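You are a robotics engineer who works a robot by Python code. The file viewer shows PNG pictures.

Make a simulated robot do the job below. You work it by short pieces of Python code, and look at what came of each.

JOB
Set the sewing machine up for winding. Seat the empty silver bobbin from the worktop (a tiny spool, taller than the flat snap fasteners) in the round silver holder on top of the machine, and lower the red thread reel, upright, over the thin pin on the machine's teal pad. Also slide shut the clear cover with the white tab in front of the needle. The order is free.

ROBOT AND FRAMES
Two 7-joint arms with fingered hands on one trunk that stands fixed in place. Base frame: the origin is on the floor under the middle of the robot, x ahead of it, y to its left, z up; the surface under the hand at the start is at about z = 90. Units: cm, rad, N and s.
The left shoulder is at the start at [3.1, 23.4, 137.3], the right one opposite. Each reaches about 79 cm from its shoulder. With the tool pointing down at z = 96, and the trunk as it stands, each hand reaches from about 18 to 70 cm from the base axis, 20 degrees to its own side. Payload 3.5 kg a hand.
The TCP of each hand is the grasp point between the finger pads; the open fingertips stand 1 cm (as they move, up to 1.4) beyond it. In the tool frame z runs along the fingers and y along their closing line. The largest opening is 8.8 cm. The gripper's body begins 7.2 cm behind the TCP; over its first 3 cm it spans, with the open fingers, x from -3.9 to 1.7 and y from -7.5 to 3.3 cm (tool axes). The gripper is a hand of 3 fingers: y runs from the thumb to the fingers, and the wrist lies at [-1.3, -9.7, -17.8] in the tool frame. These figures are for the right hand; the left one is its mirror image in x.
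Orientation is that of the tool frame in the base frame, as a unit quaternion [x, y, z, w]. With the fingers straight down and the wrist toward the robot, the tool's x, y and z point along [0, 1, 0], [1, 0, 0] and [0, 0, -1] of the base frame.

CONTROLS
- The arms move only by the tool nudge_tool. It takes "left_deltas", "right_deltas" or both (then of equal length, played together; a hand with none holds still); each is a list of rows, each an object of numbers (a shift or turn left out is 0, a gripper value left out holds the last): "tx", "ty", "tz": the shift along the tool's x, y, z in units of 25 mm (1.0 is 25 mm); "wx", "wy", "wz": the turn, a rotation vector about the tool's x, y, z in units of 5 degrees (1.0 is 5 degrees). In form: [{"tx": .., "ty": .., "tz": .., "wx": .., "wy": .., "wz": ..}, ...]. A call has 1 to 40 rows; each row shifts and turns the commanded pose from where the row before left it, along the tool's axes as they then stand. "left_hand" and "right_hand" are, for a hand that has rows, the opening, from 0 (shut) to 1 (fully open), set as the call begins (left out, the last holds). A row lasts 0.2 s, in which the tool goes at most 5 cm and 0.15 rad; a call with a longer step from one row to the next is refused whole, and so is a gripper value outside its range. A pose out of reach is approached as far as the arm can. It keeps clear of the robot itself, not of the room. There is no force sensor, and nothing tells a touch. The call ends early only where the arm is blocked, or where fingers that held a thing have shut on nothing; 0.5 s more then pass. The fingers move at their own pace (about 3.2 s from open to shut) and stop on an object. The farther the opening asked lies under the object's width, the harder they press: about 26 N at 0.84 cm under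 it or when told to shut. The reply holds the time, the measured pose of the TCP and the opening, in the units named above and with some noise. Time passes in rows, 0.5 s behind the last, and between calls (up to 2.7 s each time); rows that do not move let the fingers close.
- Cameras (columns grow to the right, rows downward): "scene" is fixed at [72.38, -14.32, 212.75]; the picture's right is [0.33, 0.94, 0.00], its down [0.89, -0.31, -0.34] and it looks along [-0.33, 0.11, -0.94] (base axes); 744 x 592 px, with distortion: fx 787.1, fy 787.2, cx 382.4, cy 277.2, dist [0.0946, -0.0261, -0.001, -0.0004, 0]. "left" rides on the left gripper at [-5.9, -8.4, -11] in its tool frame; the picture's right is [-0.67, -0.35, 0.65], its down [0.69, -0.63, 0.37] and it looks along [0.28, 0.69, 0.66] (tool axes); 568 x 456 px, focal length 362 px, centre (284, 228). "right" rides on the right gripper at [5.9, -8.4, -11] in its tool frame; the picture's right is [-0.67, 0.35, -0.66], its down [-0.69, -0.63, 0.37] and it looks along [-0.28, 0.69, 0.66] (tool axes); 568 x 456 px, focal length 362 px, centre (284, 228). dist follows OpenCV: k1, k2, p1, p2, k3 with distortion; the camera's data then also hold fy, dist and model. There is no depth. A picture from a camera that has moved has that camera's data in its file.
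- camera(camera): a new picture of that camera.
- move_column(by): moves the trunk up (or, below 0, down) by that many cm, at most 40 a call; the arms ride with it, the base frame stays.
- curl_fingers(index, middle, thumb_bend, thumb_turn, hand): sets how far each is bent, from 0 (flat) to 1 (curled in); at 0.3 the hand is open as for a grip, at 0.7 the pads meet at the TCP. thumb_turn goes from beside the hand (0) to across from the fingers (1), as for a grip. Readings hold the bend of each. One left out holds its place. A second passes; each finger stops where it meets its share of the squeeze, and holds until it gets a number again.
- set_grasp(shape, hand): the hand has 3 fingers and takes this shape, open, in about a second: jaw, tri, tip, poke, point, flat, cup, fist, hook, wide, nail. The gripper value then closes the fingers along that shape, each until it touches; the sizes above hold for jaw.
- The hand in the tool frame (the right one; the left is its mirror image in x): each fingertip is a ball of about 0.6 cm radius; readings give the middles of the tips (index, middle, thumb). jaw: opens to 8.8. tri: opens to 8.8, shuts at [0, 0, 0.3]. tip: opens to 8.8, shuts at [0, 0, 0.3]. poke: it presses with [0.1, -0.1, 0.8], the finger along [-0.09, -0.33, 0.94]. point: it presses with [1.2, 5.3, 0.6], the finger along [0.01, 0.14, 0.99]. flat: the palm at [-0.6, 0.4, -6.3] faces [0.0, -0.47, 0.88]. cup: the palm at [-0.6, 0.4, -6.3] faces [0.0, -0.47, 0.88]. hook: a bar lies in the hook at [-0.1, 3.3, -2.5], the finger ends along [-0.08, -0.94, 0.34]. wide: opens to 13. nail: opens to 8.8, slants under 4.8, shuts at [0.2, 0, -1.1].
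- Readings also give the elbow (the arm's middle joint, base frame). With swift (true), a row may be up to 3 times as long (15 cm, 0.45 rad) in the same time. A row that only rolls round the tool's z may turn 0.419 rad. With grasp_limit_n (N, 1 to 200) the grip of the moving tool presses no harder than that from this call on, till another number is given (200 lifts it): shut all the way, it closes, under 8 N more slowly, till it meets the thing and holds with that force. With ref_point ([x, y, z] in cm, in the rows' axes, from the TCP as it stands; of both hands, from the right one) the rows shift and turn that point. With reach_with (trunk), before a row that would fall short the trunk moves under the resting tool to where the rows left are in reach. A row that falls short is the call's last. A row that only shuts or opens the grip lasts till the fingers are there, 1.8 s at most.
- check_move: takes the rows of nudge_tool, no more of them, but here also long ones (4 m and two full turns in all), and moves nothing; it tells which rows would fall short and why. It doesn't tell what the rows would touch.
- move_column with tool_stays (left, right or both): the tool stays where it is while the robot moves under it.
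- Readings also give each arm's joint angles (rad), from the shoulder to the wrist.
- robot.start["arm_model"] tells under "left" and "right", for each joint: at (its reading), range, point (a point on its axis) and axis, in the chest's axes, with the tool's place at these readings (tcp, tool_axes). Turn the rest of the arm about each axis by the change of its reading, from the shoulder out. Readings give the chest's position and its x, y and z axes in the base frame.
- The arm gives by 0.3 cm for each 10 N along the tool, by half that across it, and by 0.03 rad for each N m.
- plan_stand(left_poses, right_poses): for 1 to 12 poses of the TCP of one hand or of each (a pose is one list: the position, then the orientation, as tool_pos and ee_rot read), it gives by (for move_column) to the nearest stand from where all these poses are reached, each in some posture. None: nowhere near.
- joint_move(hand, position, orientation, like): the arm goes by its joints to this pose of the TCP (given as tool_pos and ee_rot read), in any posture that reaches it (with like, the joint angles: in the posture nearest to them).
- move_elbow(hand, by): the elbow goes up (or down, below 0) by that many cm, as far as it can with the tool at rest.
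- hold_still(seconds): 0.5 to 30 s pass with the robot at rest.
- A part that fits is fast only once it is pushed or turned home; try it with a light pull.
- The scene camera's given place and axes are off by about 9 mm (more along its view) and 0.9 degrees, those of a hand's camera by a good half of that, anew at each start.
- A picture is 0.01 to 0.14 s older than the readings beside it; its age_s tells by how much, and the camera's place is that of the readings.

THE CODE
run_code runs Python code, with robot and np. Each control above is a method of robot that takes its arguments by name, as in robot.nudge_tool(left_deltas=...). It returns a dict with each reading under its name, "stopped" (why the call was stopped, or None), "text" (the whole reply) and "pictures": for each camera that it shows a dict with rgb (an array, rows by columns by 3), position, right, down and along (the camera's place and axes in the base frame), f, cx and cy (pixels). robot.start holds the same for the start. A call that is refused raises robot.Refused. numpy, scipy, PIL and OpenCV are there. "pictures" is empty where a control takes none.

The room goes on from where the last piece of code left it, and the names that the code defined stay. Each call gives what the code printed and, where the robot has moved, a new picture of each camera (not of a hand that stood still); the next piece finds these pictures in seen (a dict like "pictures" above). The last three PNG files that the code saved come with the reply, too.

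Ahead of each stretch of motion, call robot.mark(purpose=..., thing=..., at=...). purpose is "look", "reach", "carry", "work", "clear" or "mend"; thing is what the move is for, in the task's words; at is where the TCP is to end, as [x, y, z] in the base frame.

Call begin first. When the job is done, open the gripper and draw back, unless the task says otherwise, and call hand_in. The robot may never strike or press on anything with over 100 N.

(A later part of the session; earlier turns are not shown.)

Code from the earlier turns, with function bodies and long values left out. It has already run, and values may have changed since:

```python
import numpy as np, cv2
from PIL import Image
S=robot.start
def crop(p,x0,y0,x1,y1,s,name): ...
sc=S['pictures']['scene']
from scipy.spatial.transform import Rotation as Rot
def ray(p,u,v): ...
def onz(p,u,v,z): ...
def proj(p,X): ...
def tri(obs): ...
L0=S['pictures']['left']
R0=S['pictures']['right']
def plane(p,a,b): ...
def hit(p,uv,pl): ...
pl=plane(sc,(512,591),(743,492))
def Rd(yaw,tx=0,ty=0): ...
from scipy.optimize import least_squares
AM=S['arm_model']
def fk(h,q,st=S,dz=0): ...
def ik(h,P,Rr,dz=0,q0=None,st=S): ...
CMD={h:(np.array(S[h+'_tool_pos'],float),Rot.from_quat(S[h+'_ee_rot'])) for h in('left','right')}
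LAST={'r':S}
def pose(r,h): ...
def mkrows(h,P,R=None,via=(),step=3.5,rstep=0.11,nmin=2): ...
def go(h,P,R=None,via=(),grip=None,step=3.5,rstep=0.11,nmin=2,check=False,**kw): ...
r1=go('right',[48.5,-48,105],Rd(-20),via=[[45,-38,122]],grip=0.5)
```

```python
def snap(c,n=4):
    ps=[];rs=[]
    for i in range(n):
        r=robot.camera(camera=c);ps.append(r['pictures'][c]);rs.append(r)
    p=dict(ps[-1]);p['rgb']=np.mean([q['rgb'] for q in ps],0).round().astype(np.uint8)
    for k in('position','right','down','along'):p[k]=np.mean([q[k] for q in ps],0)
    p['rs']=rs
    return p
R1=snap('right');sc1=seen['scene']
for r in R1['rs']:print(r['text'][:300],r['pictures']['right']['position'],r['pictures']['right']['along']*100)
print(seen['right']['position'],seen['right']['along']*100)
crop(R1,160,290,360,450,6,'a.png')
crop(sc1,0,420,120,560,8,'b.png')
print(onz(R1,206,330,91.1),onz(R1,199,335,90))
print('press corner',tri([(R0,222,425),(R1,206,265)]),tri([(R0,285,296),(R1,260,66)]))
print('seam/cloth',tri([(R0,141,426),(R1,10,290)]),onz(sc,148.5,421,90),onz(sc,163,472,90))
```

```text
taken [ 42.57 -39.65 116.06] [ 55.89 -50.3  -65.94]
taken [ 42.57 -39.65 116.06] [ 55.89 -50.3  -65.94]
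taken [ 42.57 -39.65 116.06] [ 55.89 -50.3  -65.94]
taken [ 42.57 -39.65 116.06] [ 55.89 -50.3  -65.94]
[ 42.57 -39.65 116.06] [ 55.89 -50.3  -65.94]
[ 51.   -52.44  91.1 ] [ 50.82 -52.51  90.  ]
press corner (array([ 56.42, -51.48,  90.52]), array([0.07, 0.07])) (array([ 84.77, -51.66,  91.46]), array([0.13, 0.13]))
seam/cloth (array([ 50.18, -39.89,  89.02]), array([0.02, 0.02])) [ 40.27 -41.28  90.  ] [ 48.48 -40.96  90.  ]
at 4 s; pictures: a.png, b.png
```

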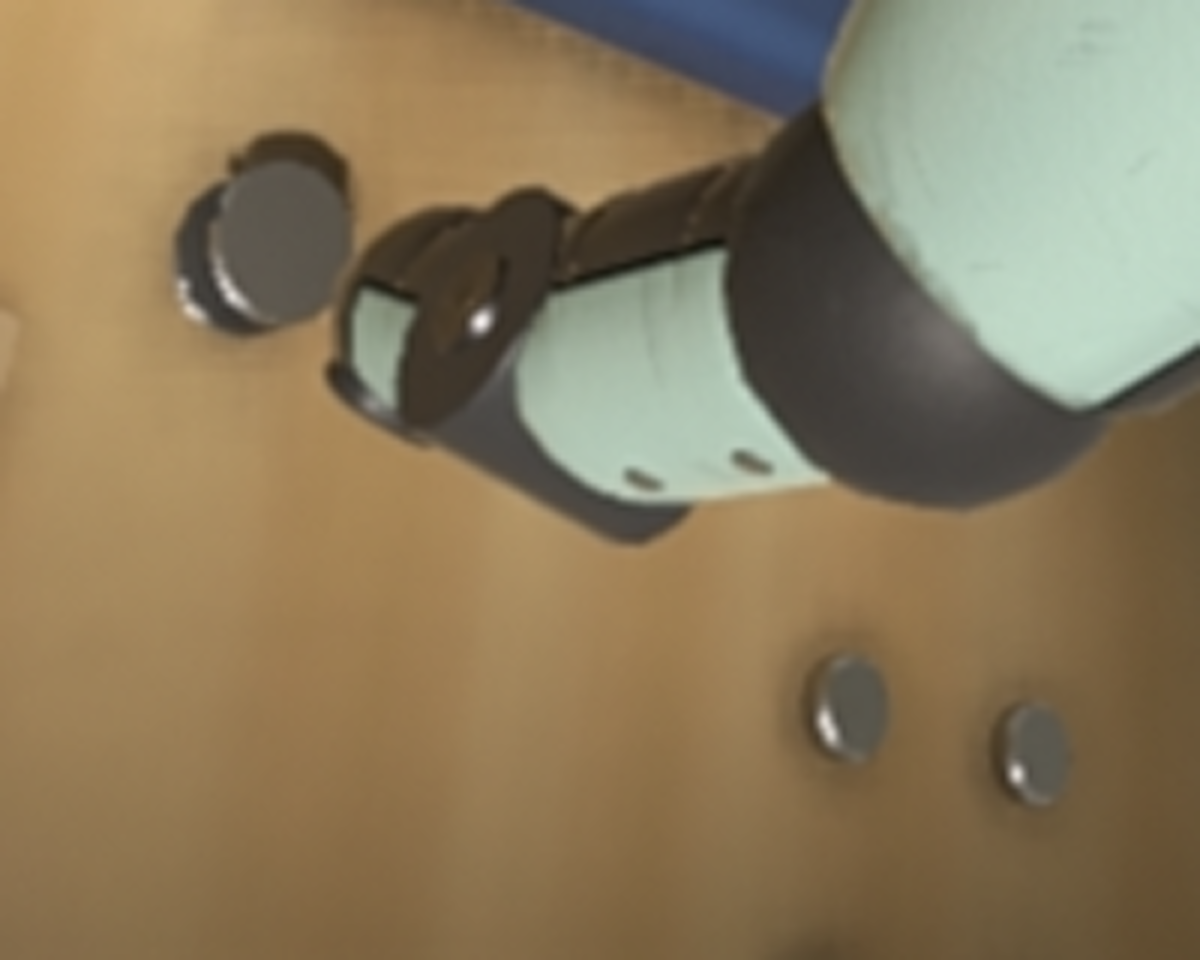

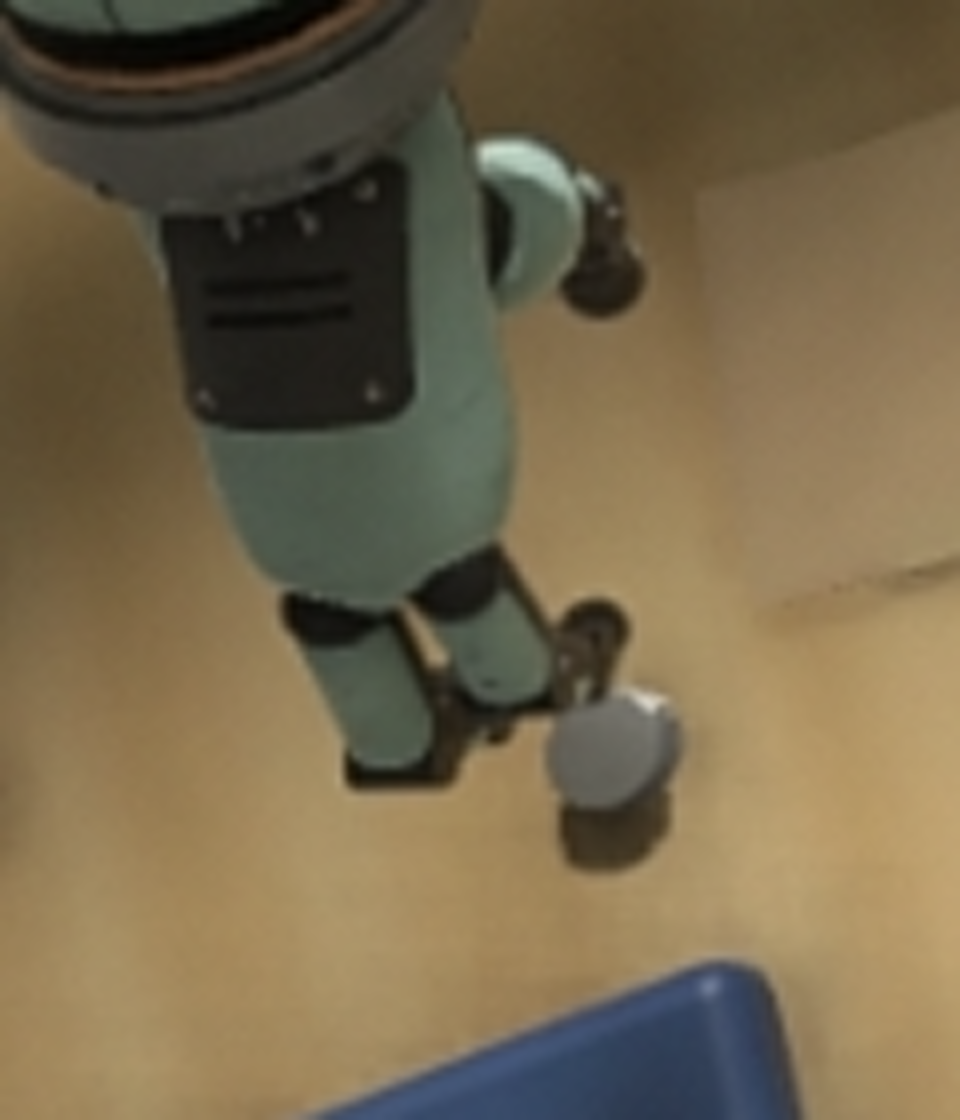

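```python
robot.mark(purpose='reach',thing='empty silver bobbin',at=[51.1,-52.4,95.5])
r2=go('right',[51.1,-52.4,95.5],Rd(-20),step=2.5,grip=0.42)
R2=snap('right');sc2=snap('scene')
def tips(r,h):
    p,q=pose(r,h);return p+q.apply(np.array(r[h+'_fingertips']))
def circ(c,r,n=(0,0,1),N=48):
    n=np.array(n,float);n/=np.linalg.norm(n);a=np.cross(n,[1,0.01,0]);a/=np.linalg.norm(a);b=np.cross(n,a);t=np.linspace(0,2*np.pi,N,endpoint=False)
    return np.array(c)+r*(np.outer(np.cos(t),a)+np.outer(np.sin(t),b))
def view(p,box,s,name=None,pts=(),gain=1.0):
    x0,y0,x1,y1=box
    c=cv2.resize(np.ascontiguousarray(p['rgb'][y0:y1,x0:x1]),None,fx=s,fy=s,interpolation=cv2.INTER_CUBIC)
    if gain!=1:c=(255*(c/255.)**(1/gain)).astype(np.uint8)
    cols=[(0,255,0),(255,0,255),(0,255,255),(255,255,0)]
    for i,X in enumerate(pts):
        for u,v in np.atleast_2d(proj(p,X)):
            cv2.circle(c,(int(round((u-x0+.5)*s-.5)),int(round((v-y0+.5)*s-.5))),1,cols[i%4],-1)
    if name:Image.fromarray(c).save(name)
    return c
def tipc(p,r,h):return [circ(t,0.6,t-p['position']) for t in tips(r,h)]
view(R2,(200,200,360,380),6,'a.png',tipc(R2,r2,'right'),1.6)
view(R0,(170,170,370,440),4,'b.png',tipc(R0,S,'right'),1.4)
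```

```text
6 rows; stopped None pos [ 51.01 -52.38  95.49] err [-0.09  0.02 -0.01] rot err [ 0.07 -0.09  0.3 ] gap 3.71 tips [[0.49, 2.41, 0.28], [-0.89, 2.42, 0.29], [-0.02, -2.49, 0.26]] q [0.527, 1.131, -0.808, 1.176, 1.108, -0.73, 0.867]
at 6 s; pictures: scene, right, a.png, b.png
```

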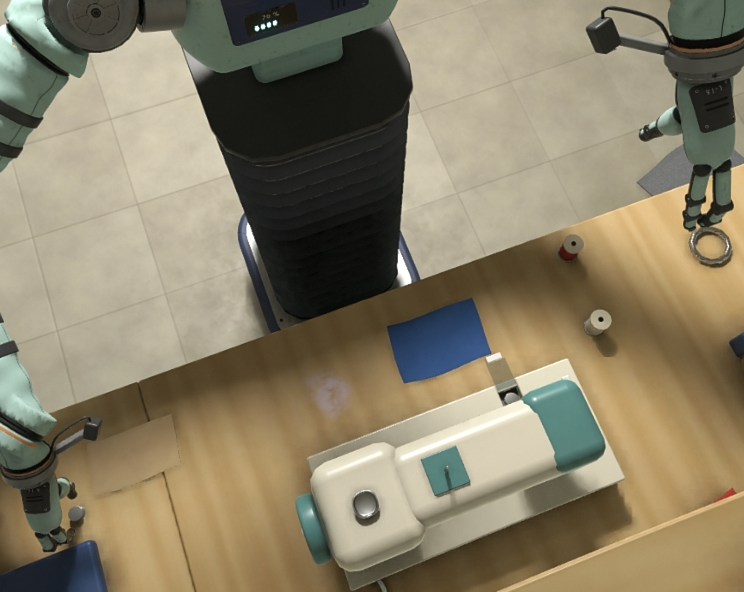

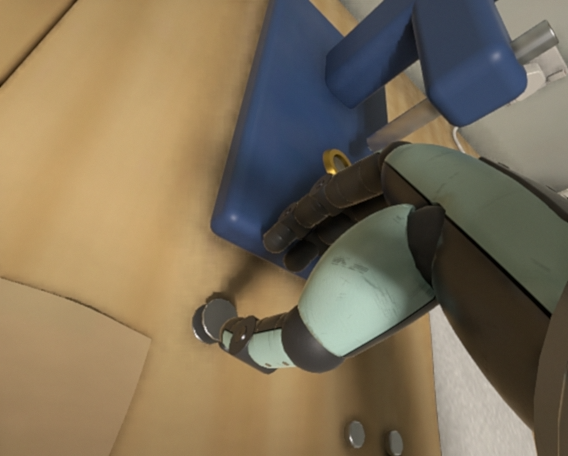

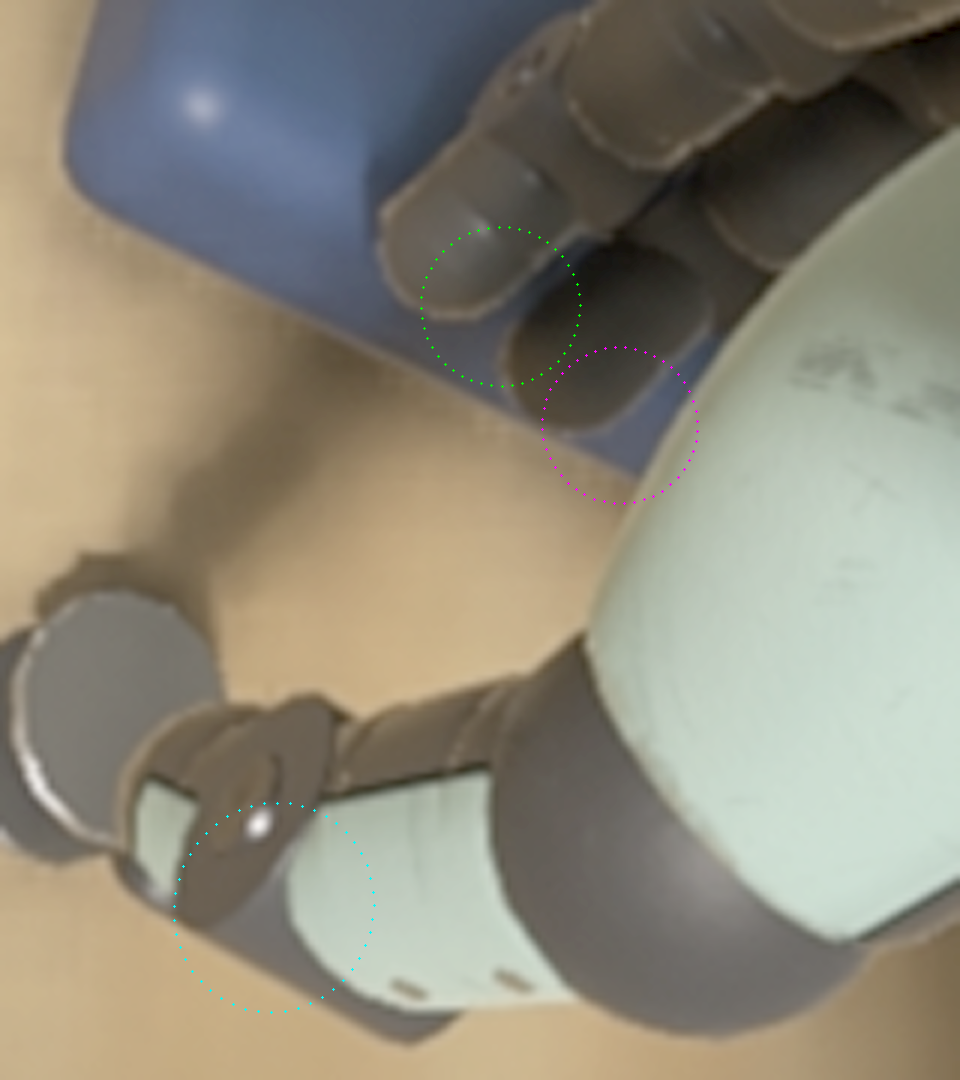

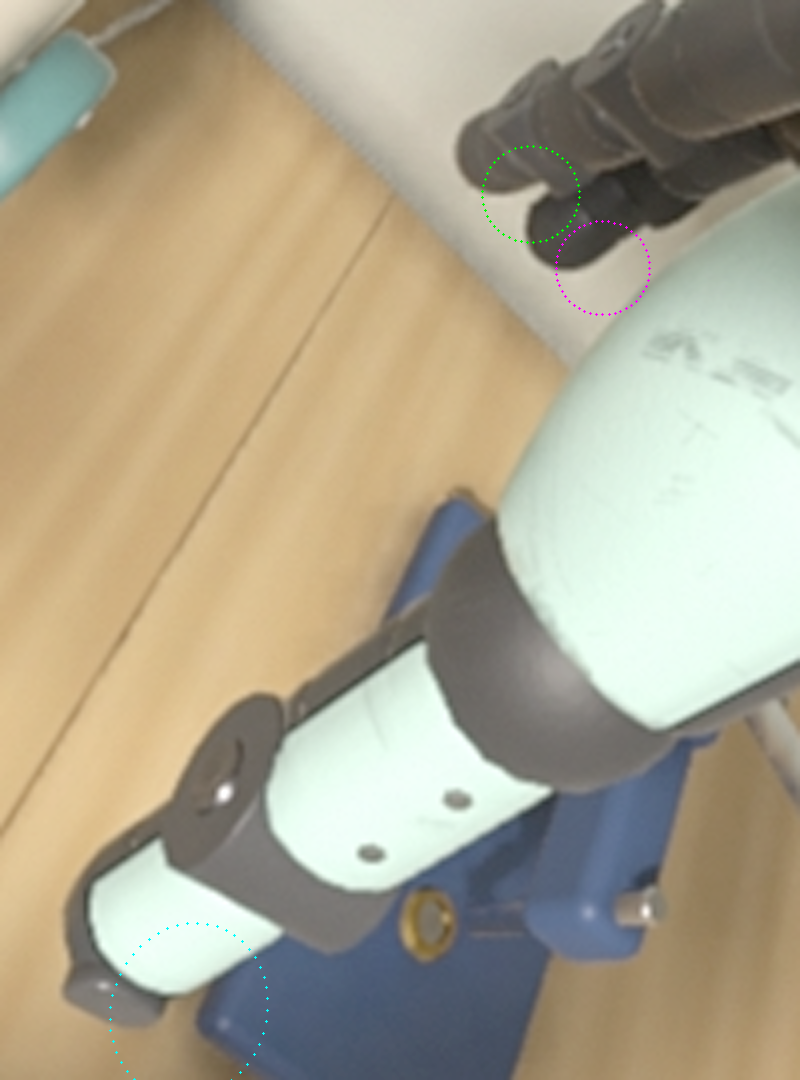

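```python
def patches(items,name,hw=12,s=10,cols=5,gain=1.0):
    T=[]
    for p,u,v,*lab in items:
        M=np.array([[1/s,0,u-hw],[0,1/s,v-hw]]);W=2*hw*s
        c=cv2.warpAffine(p['rgb'],M,(W,W),flags=cv2.INTER_CUBIC|cv2.WARP_INVERSE_MAP,borderMode=cv2.BORDER_REPLICATE).astype(float)
        c=np.ascontiguousarray(np.clip((c-c.min())/(c.max()-c.min()+1e-6)*255,0,255).astype(np.uint8))
        m=hw*s
        for k in range(-hw+2,hw,2):
            cv2.circle(c,(m+k*s,m),1,(0,255,0),-1);cv2.circle(c,(m,m+k*s),1,(0,255,0),-1)
        cv2.circle(c,(m,m),2,(255,0,0),-1)
        cv2.putText(c,f"{' '.join(lab)} {u:.1f},{v:.1f}",(3,14),0,0.45,(255,0,255),1)
        c[-1]=0;c[:,-1]=0;T.append(c)
    while len(T)%cols:T.append(np.zeros_like(T[0]))
    Image.fromarray(np.vstack([np.hstack(T[i:i+cols]) for i in range(0,len(T),cols)])).save(name)
PICS={'sc':(sc2,'scene'),'R0':(R0,'right'),'R1':(R1,'right'),'R2':(R2,'right'),'L0':(L0,'left')}
OB={'cloth':{'R1':(163,343),'R2':(151,339),'sc':(95,497)},
'seam':{'R0':(141,426),'R1':(10,290),'sc':(163,472)},
'bob':{'R1':(207,330),'R2':(219.5,318.5),'sc':(75.7,513.7)},
'snap1':{'R1':(301.7,407.3),'R2':(357,434)},'snap2':{'R1':(332.7,415),'R2':(396,443)},
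'ram':{'R0':(333,396),'R2':(549,33)},
'padA':{'sc':(421,458.5),'R0':(67.5,91)},'padB':{'sc':(455.3,445.3),'R0':(28.2,54)},'padC':{'sc':(470,482),'R0':(64.5,42)},'padD':{'sc':(435.5,495.5),'R0':(99.3,76)},
'pin':{'sc':(447,467.3),'R0':(73.3,45.5)},
'bedFL':{'sc':(567.5,358.3),'L0':(509.5,339.3)},'bedBL':{'sc':(624.5,478),'L0':(426.5,247.3)},'bedFR':{'sc':(306.8,458),'R0':(66.5,290.5)},
'white':{'sc':(600.5,319),'L0':(486,400.2)},'holder':{'sc':(365.7,504),'R0':(146.5,138.5)}}
def showobs(keys,name,only=None,**k):patches([(PICS[c][0],*uv,n,c) for n in keys for c,uv in OB[n].items() if only is None or c in only],name,**k)
ks=list(OB)
showobs(ks[:6],'a.png',hw=20,s=6);showobs(ks[6:],'b.png')
```

```text
at 6 s; pictures: a.png, b.png
```

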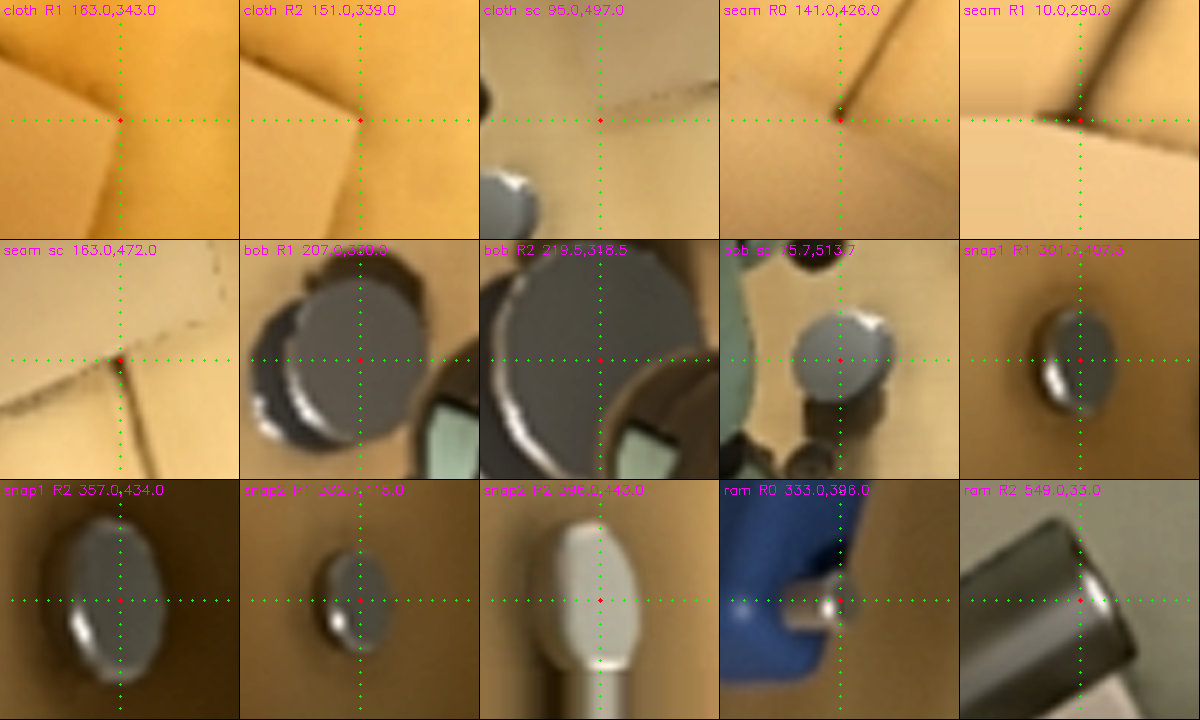

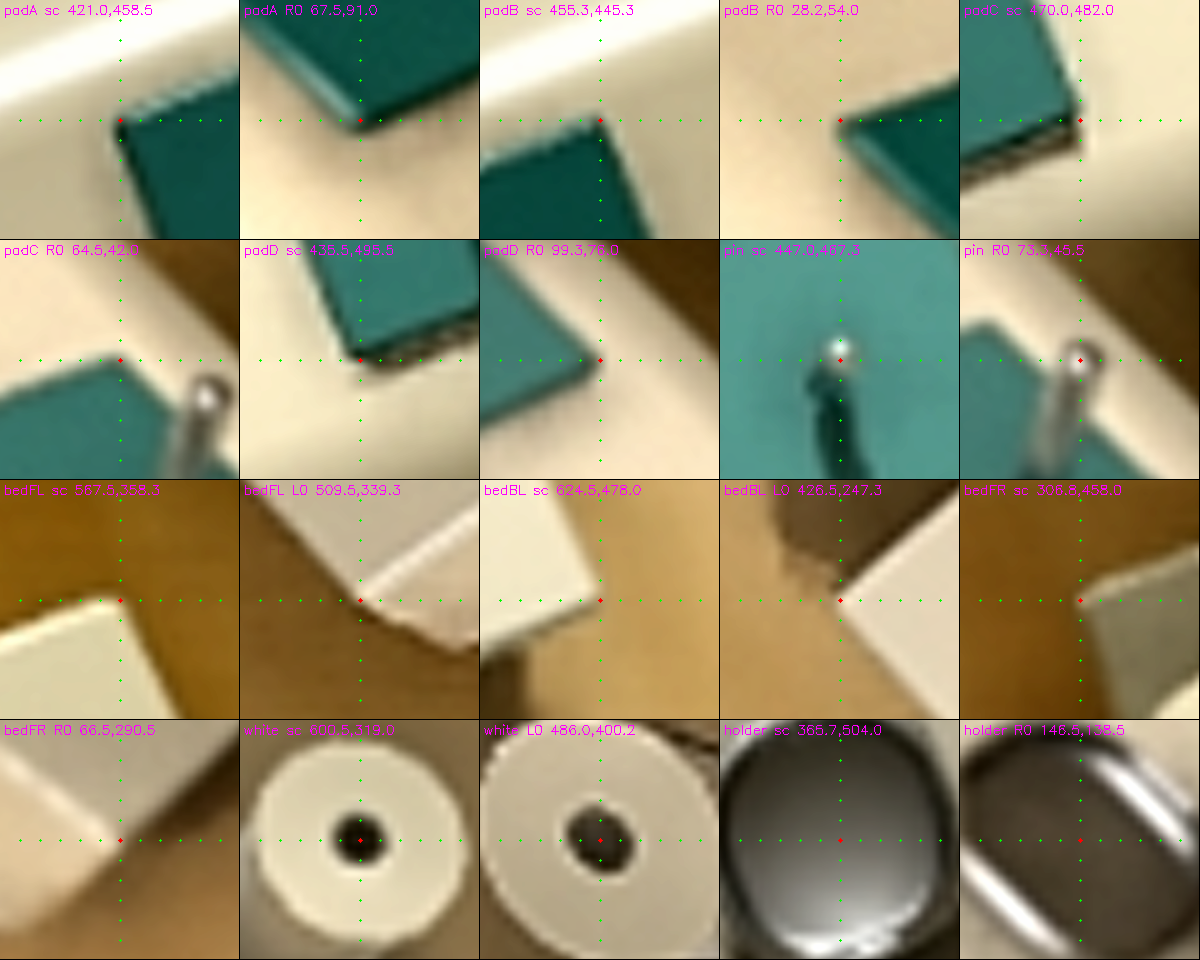

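```python
OB['cloth']={'R1':(163,343),'R2':(151.3,339)}
OB['seam']={'R0':(140.3,426),'R1':(9,290.3),'sc':(162.7,471.3)}
OB['bob']={'R1':(206.5,330),'R2':(219.3,318.7),'sc':(75.5,513.7)}
OB['snap1']['R2']=(356.7,434);OB['snap2']['R2']=(395.8,442.7);OB['ram']={'R0':(333.7,395.5),'R2':(551,31.3)}
OB['padA']['R0']=(67.7,90.7);OB['padB']['R0']=(28.5,54.3)
TIPS=[('R2',tips(r2,'right')[0],(274.9,240.8),1.2),('R2',tips(r2,'right')[1],(294.9,259.6),1.2),('R2',tips(r2,'right')[2],(234.1,333.8),3),
('R0',tips(S,'right')[0],(294.4,207.1),1.5),('R0',tips(S,'right')[1],(311.6,226.4),1.5),('R0',tips(S,'right')[2],(204.6,400.9),3),
('sc',tips(r1,'right')[0],(73.7,498.5),1.0),('sc',tips(r1,'right')[2],(75,454.8),1.0)]
CAL={c:np.zeros(6) for c in('scene','left','right')}
def corr(p,cam,e=None,ex=None):
    e=CAL[cam] if e is None else e
    B=np.array([p['right'],p['down'],p['along']]).T;q=dict(p)
    if ex is not None:e=e+ex
    q['position']=p['position']+B@e[:3];B2=B@Rot.from_rotvec(e[3:]).as_matrix()
    q['right'],q['down'],q['along']=B2.T;return q
SIG={'seam':1.0,'holder':1.0,'ram':1.0}
EXTRA=[lambda W:[(W['padA'][2]-W[k][2])/.05 for k in('padB','padC','padD')]+[(W['bedFL'][2]-W[k][2])/.05 for k in('bedBL','bedFR')]+[(W['snap1'][2]-W['snap2'][2])/.03,(W['cloth'][2]-W['seam'][2])/.2,(W['snap1'][2]-.3-W['cloth'][2])/.25]]
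def bundle(verbose=True):
    global W,CP
    ks=[k for k in OB if len(OB[k])>1];cams=list(CAL);pk=list(PICS)
    X0=[tri([(corr(*PICS[c]),*uv) for c,uv in OB[k].items()])[0] for k in ks]
    n0=18+6*len(pk)
    def un(x):
        E=dict(zip(cams,x[:18].reshape(3,6)));ex=x[18:n0].reshape(-1,6)
        return E,{c:corr(PICS[c][0],PICS[c][1],E[PICS[c][1]],ex[i]) for i,c in enumerate(pk)},dict(zip(ks,x[n0:].reshape(-1,3))),ex
    def f(x):
        E,C,Wd,ex=un(x);r=[]
        for k in ks:
            for c,uv in OB[k].items():r+=list((proj(C[c],Wd[k])-uv)/SIG.get(k,.5))
        for c,X,uv,s in TIPS:r+=list((proj(C[c],X)-uv)/s)
        for c in cams:r+=list(E[c]/(np.array([.6,.6,1,.01,.01,.01])*(1 if c=='scene' else .6)))
        r+=list((ex/np.array([.03,.03,.03,.0012,.0012,.0012])).ravel())
        for g in EXTRA:r+=list(g(Wd))
        return np.array(r)
    res=least_squares(f,np.r_[np.concatenate([CAL[c] for c in cams]),np.zeros(n0-18),np.ravel(X0)],x_scale='jac')
    E,CP,W,_=un(res.x);CAL.update(E);sd=np.sqrt(np.diag(np.linalg.inv(res.jac.T@res.jac)))
    print('chi2',2*res.cost,'dof',len(res.fun)-len(res.x))
    for i,c in enumerate(cams):print(c,E[c][:3],np.degrees(E[c][3:]),'sd',sd[6*i:6*i+3],np.degrees(sd[6*i+3:6*i+6]))
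    for i,k in enumerate(ks):
        if verbose is True or k in verbose:print(k,W[k],'sd',sd[n0+3*i:n0+3*i+3],{c:(proj(CP[c],W[k])-uv).round(1).tolist() for c,uv in OB[k].items()})
    print([(c,(proj(CP[c],X)-uv).round(1).tolist()) for c,X,uv,s in TIPS])
bundle()
b=W['bob']
Image.fromarray(np.hstack([view(CP['R2'],(180,285,250,355),9,None,[circ(b,1.05),circ(b-[0,0,1.15],1.05)]),view(CP['R1'],(170,295,240,365),9,None,[circ(b,1.05),circ(b-[0,0,1.15],1.05)])])).save('a.png')
Image.fromarray(np.hstack([view(CP['sc'],(341,481,391,531),13),view(CP['R0'],(122,114,172,164),13)])).save('b.png')
```

```text
chi2 27.983037181098048 dof 44
scene [0.06 0.47 0.34] [-0.44  0.72  1.33] sd [0.4  0.45 0.46] [0.27 0.21 0.24]
left [0.1  0.11 0.52] [-0.29 -0.05 -0.19] sd [0.31 0.29 0.41] [0.27 0.26 0.28]
right [ 0.39  0.43 -0.42] [-0.12 -0.01 -0.06] sd [0.07 0.06 0.14] [0.14 0.18 0.2 ]
cloth [ 48.91 -50.21  90.33] sd [0.09 0.12 0.26] {'R1': [0.2, 0.1], 'R2': [-0.1, -0.1]}
seam [ 49.31 -40.12  90.3 ] sd [0.11 0.09 0.26] {'R0': [-0.0, 0.8], 'R1': [-0.3, -0.3], 'sc': [-0.4, 0.6]}
bob [ 50.6  -53.    91.04] sd [0.08 0.11 0.21] {'R1': [-0.1, -0.2], 'R2': [0.0, 0.1], 'sc': [-0.1, -0.0]}
snap1 [ 46.95 -63.95  90.71] sd [0.09 0.24 0.22] {'R1': [0.2, -0.0], 'R2': [-0.1, 0.0]}
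snap2 [ 46.97 -67.93  90.71] sd [0.1  0.28 0.22] {'R1': [-0.0, -0.1], 'R2': [0.0, 0.0]}
ram [ 64.2  -59.23 107.19] sd [0.23 0.18 0.12] {'R0': [-0.1, -0.1], 'R2': [0.0, 0.0]}
padA [ 63.94  -5.77 117.53] sd [0.2  0.15 0.26] {'sc': [0.1, 0.3], 'R0': [-0.2, 0.2]}
padB [ 63.92  -1.4  117.53] sd [0.21 0.18 0.26] {'sc': [-0.0, 0.1], 'R0': [-0.0, 0.0]}
padC [ 68.35  -1.43 117.51] sd [0.23 0.18 0.26] {'sc': [-0.2, -0.1], 'R0': [0.1, -0.2]}
padD [ 68.35  -5.78 117.52] sd [0.22 0.15 0.26] {'sc': [-0.3, 0.1], 'R0': [-0.1, -0.2]}
pin [ 66.1   -3.59 120.43] sd [0.21 0.16 0.25] {'sc': [0.2, -0.2], 'R0': [0.2, 0.1]}
bedFL [56.02 22.07 96.83] sd [0.31 0.33 0.42] {'sc': [-0.0, -0.3], 'L0': [-0.1, -0.2]}
bedBL [74.49 21.98 96.84] sd [0.37 0.31 0.42] {'sc': [-0.2, 0.2], 'L0': [-0.1, 0.4]}
bedFR [ 56.09 -19.13  96.83] sd [0.15 0.11 0.42] {'sc': [0.1, -0.1], 'R0': [0.1, 0.0]}
white [51.95 30.06 95.03] sd [0.33 0.4  0.64] {'sc': [0.2, 0.0], 'L0': [0.2, -0.0]}
holder [ 66.39 -13.62 117.81] sd [0.2  0.13 0.29] {'sc': [-0.0, 0.0], 'R0': [-0.0, -0.0]}
[('R2', [0.1, -0.7]), ('R2', [-0.4, 0.0]), ('R2', [2.4, 0.6]), ('R0', [-0.4, 1.6]), ('R0', [0.3, 0.6]), ('R0', [2.3, -1.3]), ('sc', [0.4, 0.7]), ('sc', [0.6, -1.1])]
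at 6 s; pictures: a.png, b.png
```

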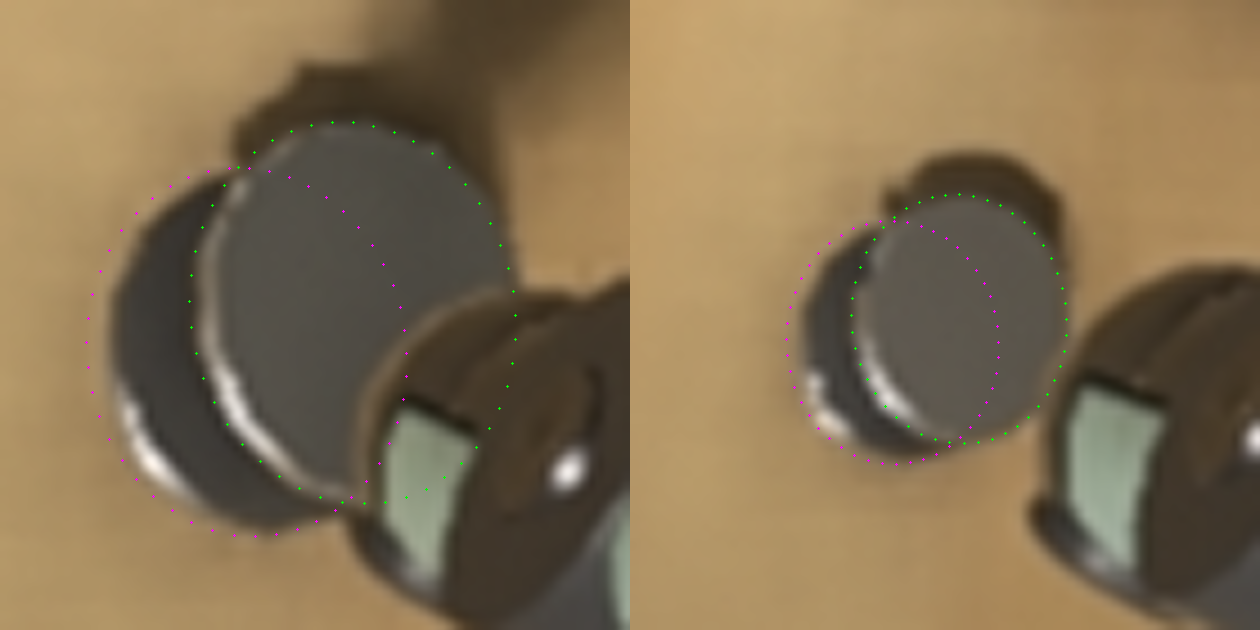

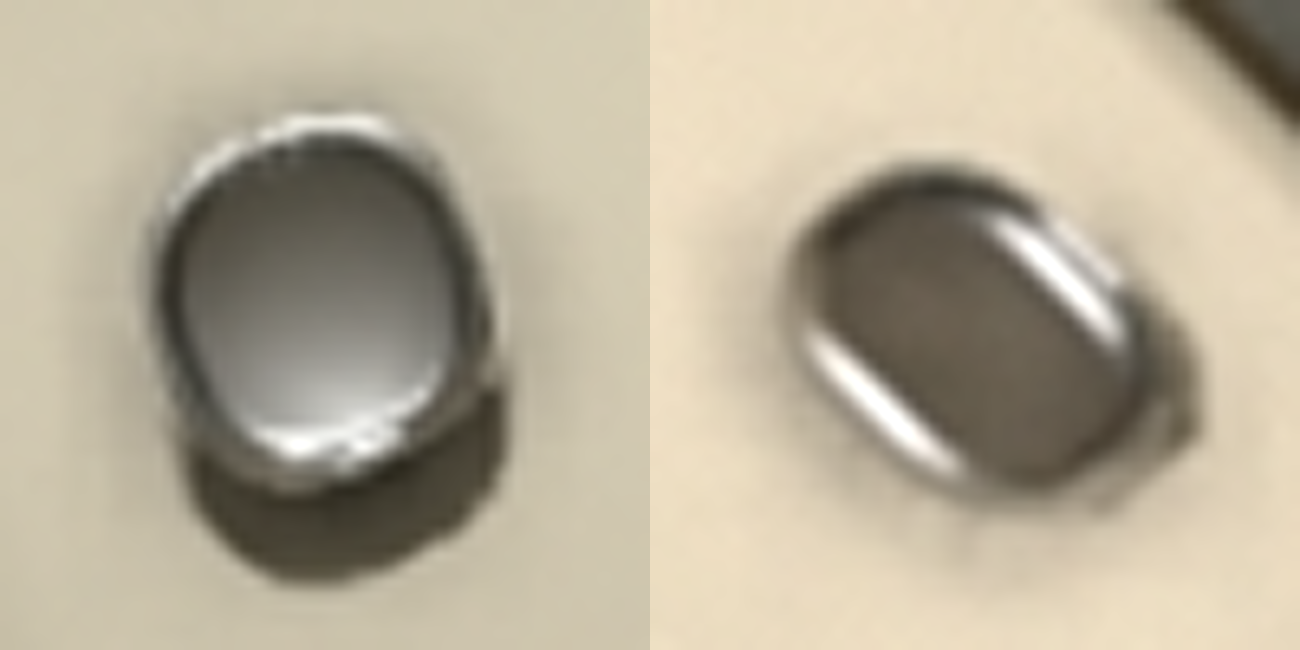

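```python
robot.mark(purpose='reach',thing='empty silver bobbin',at=[50.65,-52.87,90.95])
r3=go('right',[50.65,-52.87,90.95],Rd(-20),via=[[50.65,-52.87,93.5]],step=1.3)
R3=snap('right');sc3=snap('scene')
c3=corr(R3,'right')
view(c3,(200,200,360,380),6,'a.png',tipc(c3,r3,'right')+[circ(b,1.02),circ(b-[0,0,.9],1.02)],1.6);
```

```text
5 rows; stopped None pos [ 50.59 -52.99  91.05] err [-0.06 -0.12  0.1 ] rot err [ 0.07 -0.09  0.21] gap 3.71 tips [[0.49, 2.41, 0.28], [-0.89, 2.42, 0.29], [-0.02, -2.49, 0.26]] q [0.517, 1.035, -0.829, 1.019, 1.084, -0.611, 0.768]
at 7 s; pictures: scene, right, a.png
```

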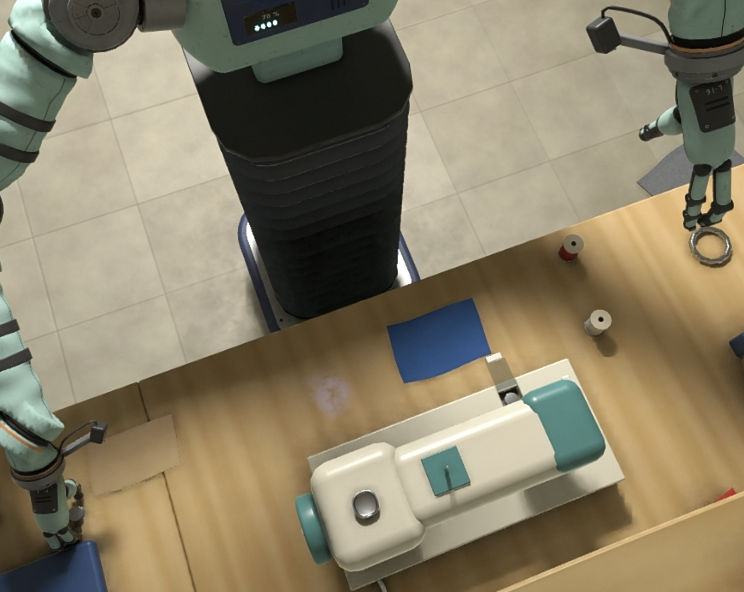

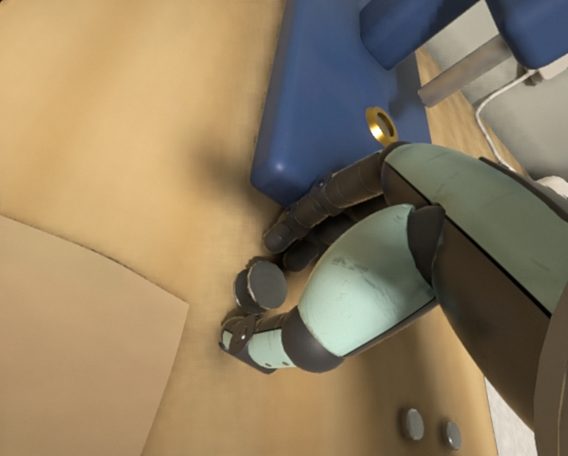

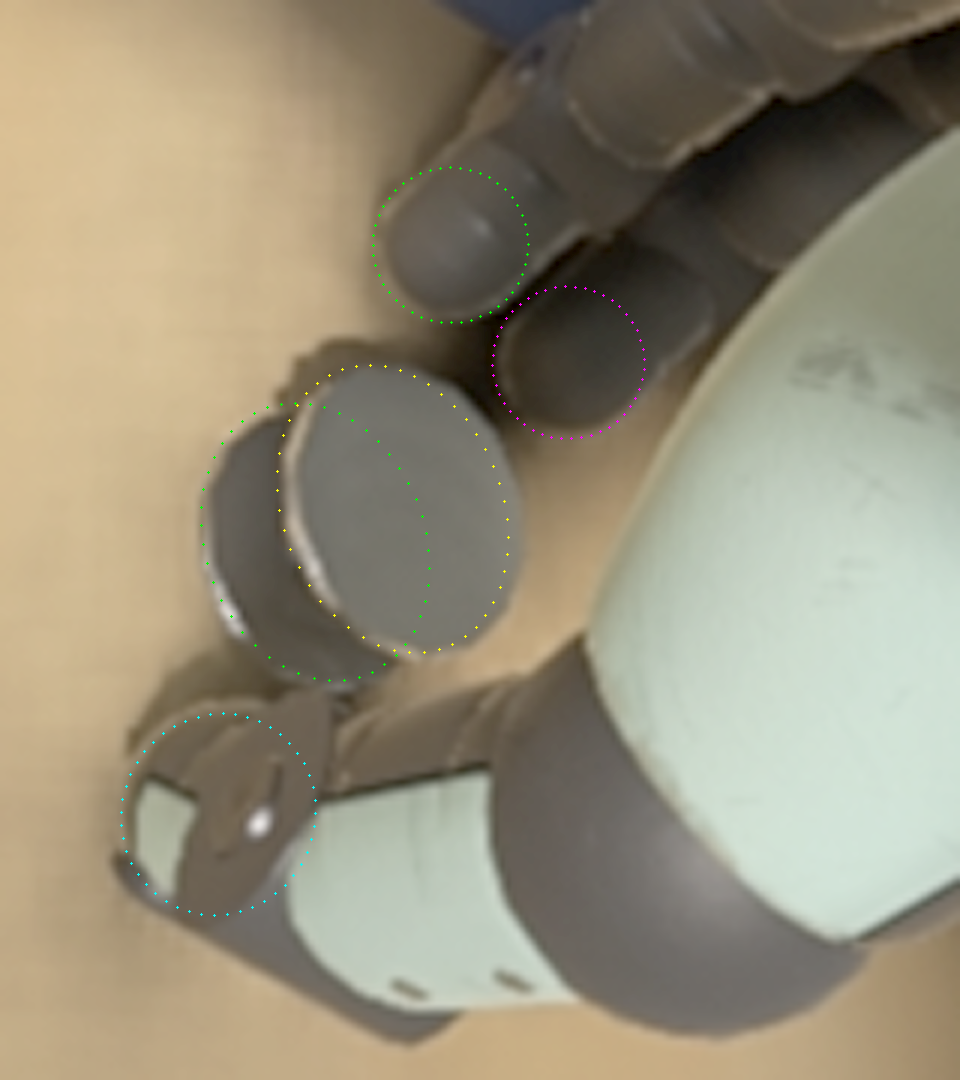

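```python
PICS['R3']=(R3,'right')
OB['bob']['R3']=(267.9,284.8);OB['cloth']['R3']=(189,304.5);OB['snap1']['R3']=(415,424.5);OB['snap2']['R3']=(454.5,435)
showobs(['bob','cloth','snap1','snap2'],'a.png',only=['R3'],hw=28,s=5,cols=4)
bundle(['bob','cloth','snap1','snap2','holder','pin'])
```

```text
chi2 34.596790782452686 dof 52
scene [0.1  0.49 0.4 ] [-0.44  0.7   1.38] sd [0.4  0.44 0.45] [0.27 0.21 0.24]
left [0.12 0.07 0.54] [-0.26 -0.03 -0.2 ] sd [0.31 0.29 0.41] [0.27 0.26 0.28]
right [ 0.38  0.42 -0.39] [-0.14  0.03 -0.11] sd [0.06 0.05 0.13] [0.13 0.17 0.2 ]
cloth [ 48.96 -50.28  90.19] sd [0.08 0.1  0.2 ] {'R1': [0.1, -0.0], 'R2': [-0.1, -0.0], 'R3': [0.1, 0.1]}
bob [ 50.56 -52.99  91.14] sd [0.07 0.09 0.14] {'R1': [-0.0, -0.1], 'R2': [0.5, 0.5], 'sc': [-0.2, -0.2], 'R3': [-0.5, -0.4]}
snap1 [ 47.01 -64.22  90.48] sd [0.08 0.16 0.15] {'R1': [0.2, 0.0], 'R2': [-0.4, -0.1], 'R3': [0.3, 0.0]}
snap2 [ 47.03 -68.27  90.48] sd [0.09 0.19 0.15] {'R1': [0.2, -0.1], 'R2': [-0.2, -0.1], 'R3': [-0.0, 0.2]}
pin [ 66.11  -3.62 120.4 ] sd [0.21 0.16 0.24] {'sc': [0.2, -0.2], 'R0': [0.2, 0.1]}
holder [ 66.4  -13.64 117.8 ] sd [0.2  0.13 0.29] {'sc': [-0.0, 0.0], 'R0': [-0.0, -0.0]}
[('R2', [0.0, -0.8]), ('R2', [-0.4, 0.0]), ('R2', [2.1, 0.9]), ('R0', [-0.2, 1.6]), ('R0', [0.5, 0.6]), ('R0', [2.3, -0.7]), ('sc', [0.5, 0.8]), ('sc', [0.7, -1.0])]
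at 7 s; pictures: a.png
```

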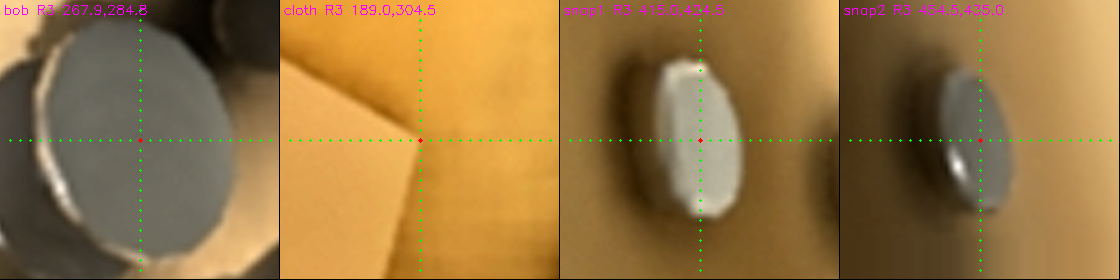

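```python
def grip(h,g,n=1,**kw):
    r=robot.nudge_tool(**{h+'_deltas':[{}]*n,h+'_hand':g},**kw);LAST['r']=r
    print(r['time'],r['stopped'],pose(r,h)[0],'gap',r[h+'_finger_gap'],r[h+'_fingertips']);return r
robot.mark(purpose='reach',thing='empty silver bobbin',at=[50.65,-52.87,90.95])
r4=grip('right',0.0,grasp_limit_n=8)
R4=snap('right');c4=corr(R4,'right')
view(c4,(200,200,360,380),6,'a.png',tipc(c4,r4,'right'),1.6);
```

```text
8.7 None [ 50.6  -52.97  91.08] gap 1.24 [[0.66, 1.24, 0.44], [-0.94, 1.17, 0.26], [0.12, -1.4, 0.3]]
at 9 s; pictures: scene, right, a.png
```

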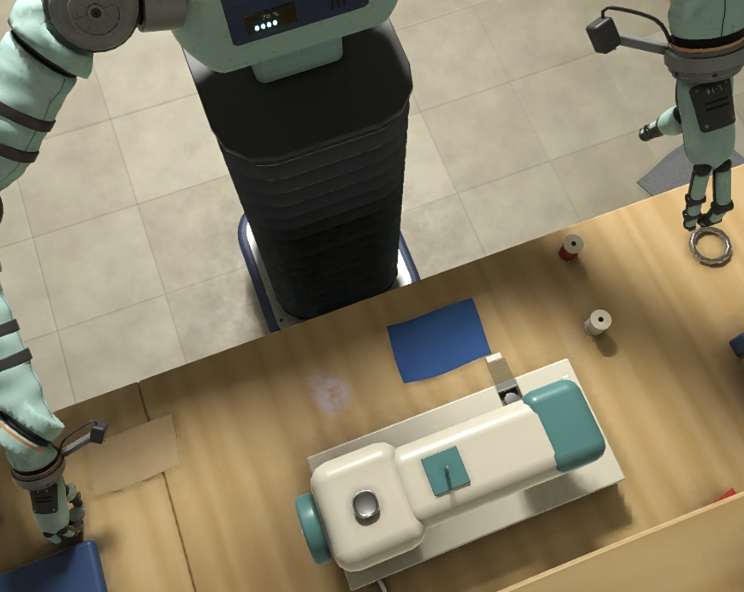

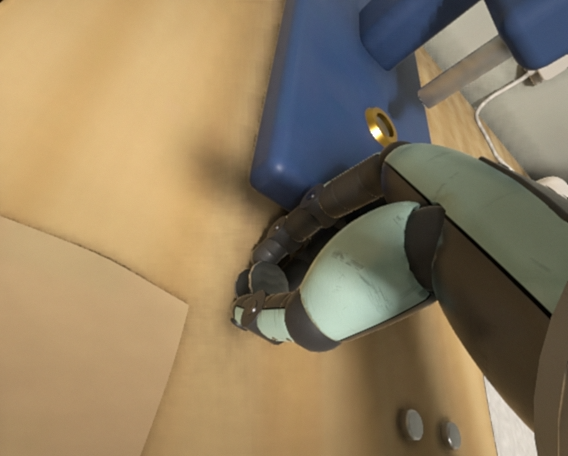

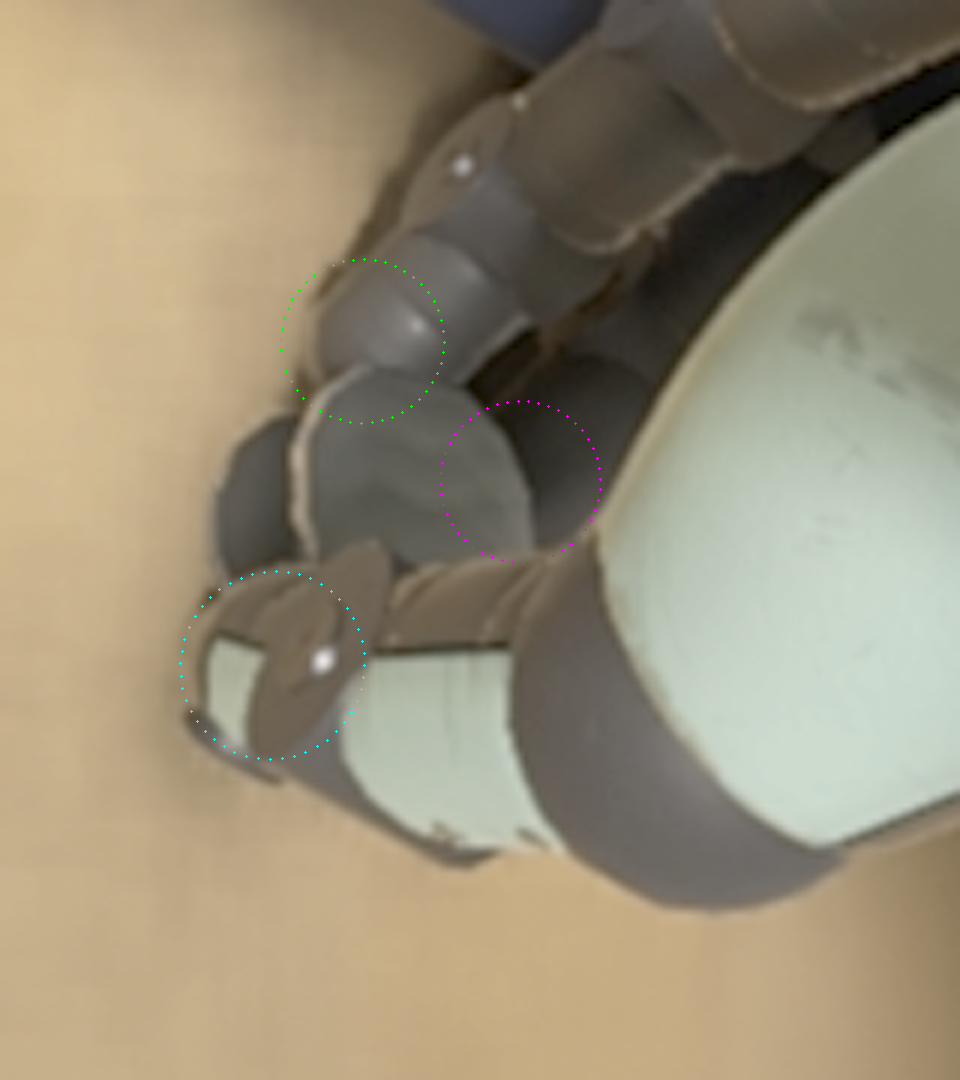

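```python
robot.mark(purpose='carry',thing='empty silver bobbin',at=[50.3,-52.5,95])
r5=go('right',[50.3,-52.5,95],Rd(-20),via=[[50.65,-52.87,93]],step=1.3)
R5=snap('right');c5=corr(R5,'right')
view(c5,(200,200,360,380),6,'a.png',tipc(c5,r5,'right'),1.6);
go('right',[64.5,-14.5,124],Rd(5),via=[[47,-49,112],[50,-28,130]],check=True)
```

```text
5 rows; stopped None pos [ 50.12 -52.6   95.2 ] err [-0.18 -0.1   0.2 ] rot err [ 0.07 -0.09  0.21] gap 1.28 tips [[0.47, 1.14, 0.28], [-0.98, 1.03, 0.36], [0.05, -1.33, 0.25]] q [0.492, 1.141, -0.792, 1.201, 1.084, -0.721, 0.883]
every row is in reach
right fingertips at the last pose, as now bent (base frame): [[65.6, -13.8, 123.8], [65.6, -15.3, 123.7], [63.0, -14.4, 123.9]]
at 10 s; pictures: scene, right, a.png
```

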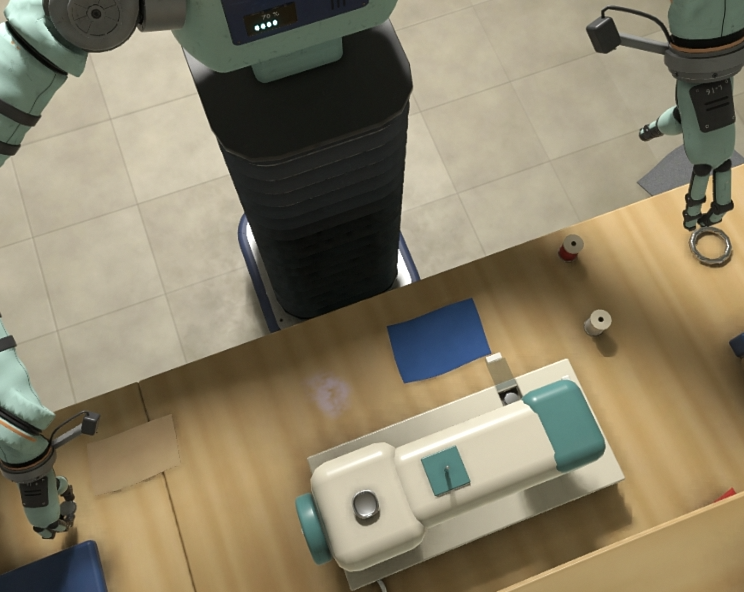

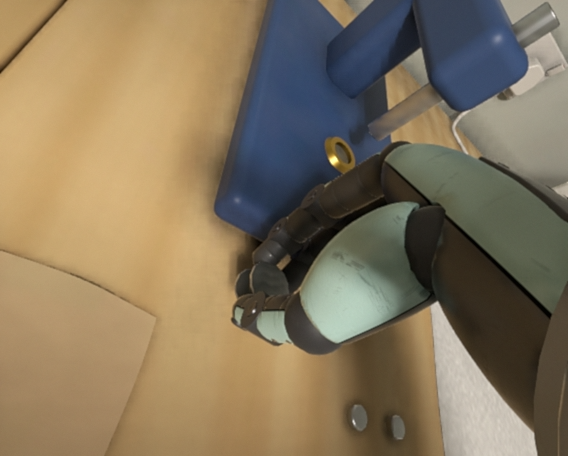

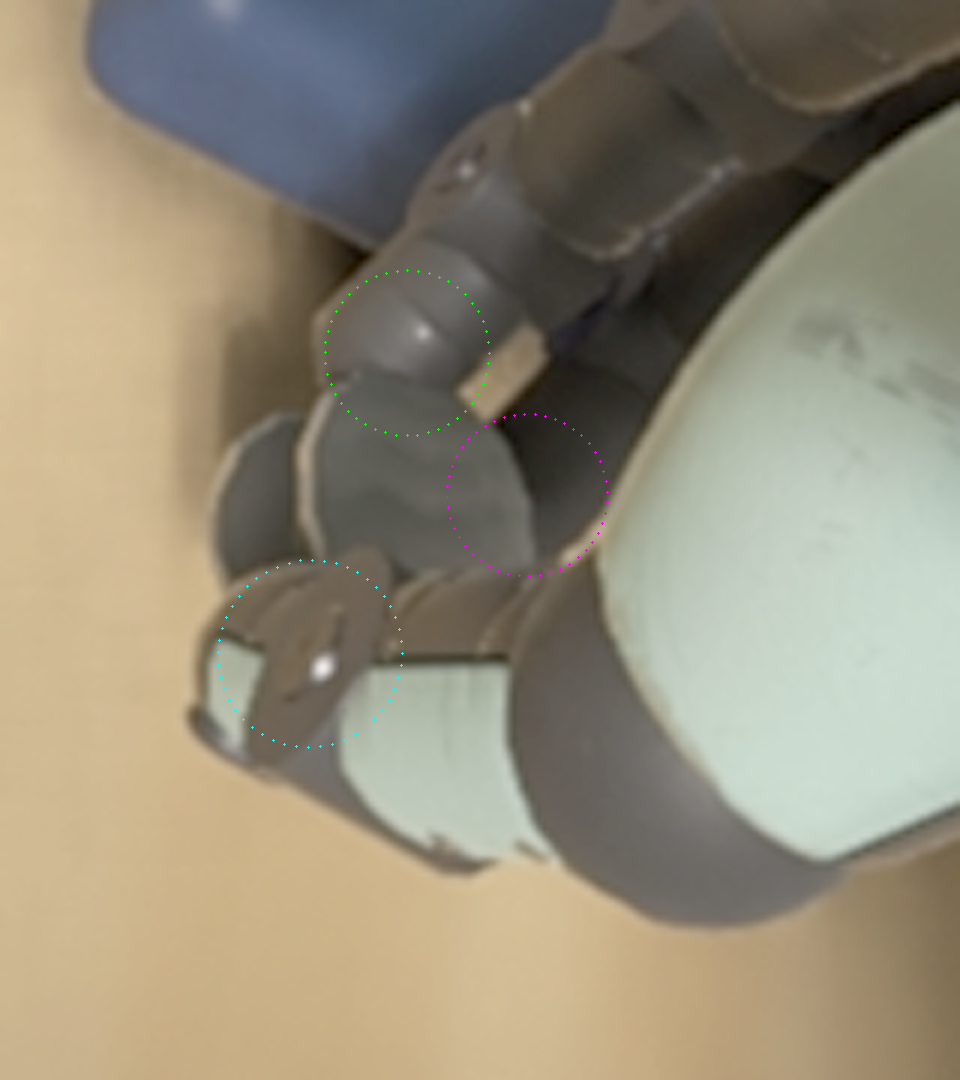

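```python
robot.mark(purpose='carry',thing='empty silver bobbin',at=[63.8,-15.3,123.5])
r6=go('right',[63.8,-15.3,123.5],Rd(5),via=[[47,-49,112],[50,-28,130]])
R6=snap('right');c6=corr(R6,'right');sc6=snap('scene')
hh=W['holder']
view(c6,(140,190,340,370),6,'a.png',[circ(hh,1.5)],1.3);
print(proj(c6,W['pin']),proj(c6,W['padA']))
```

```text
21 rows; stopped None pos [ 63.86 -15.34 123.5 ] err [ 0.06 -0.04  0.  ] rot err [ 0.01 -0.32 -0.22] gap 1.22 tips [[0.47, 1.14, 0.28], [-0.93, 1.09, 0.29], [-0.03, -1.38, 0.27]] q [1.326, 0.691, -0.878, 1.234, 1.426, -1.562, 1.119]
[77.06 80.66] [ 58.1  170.73]
at 15 s; pictures: scene, right, a.png
```

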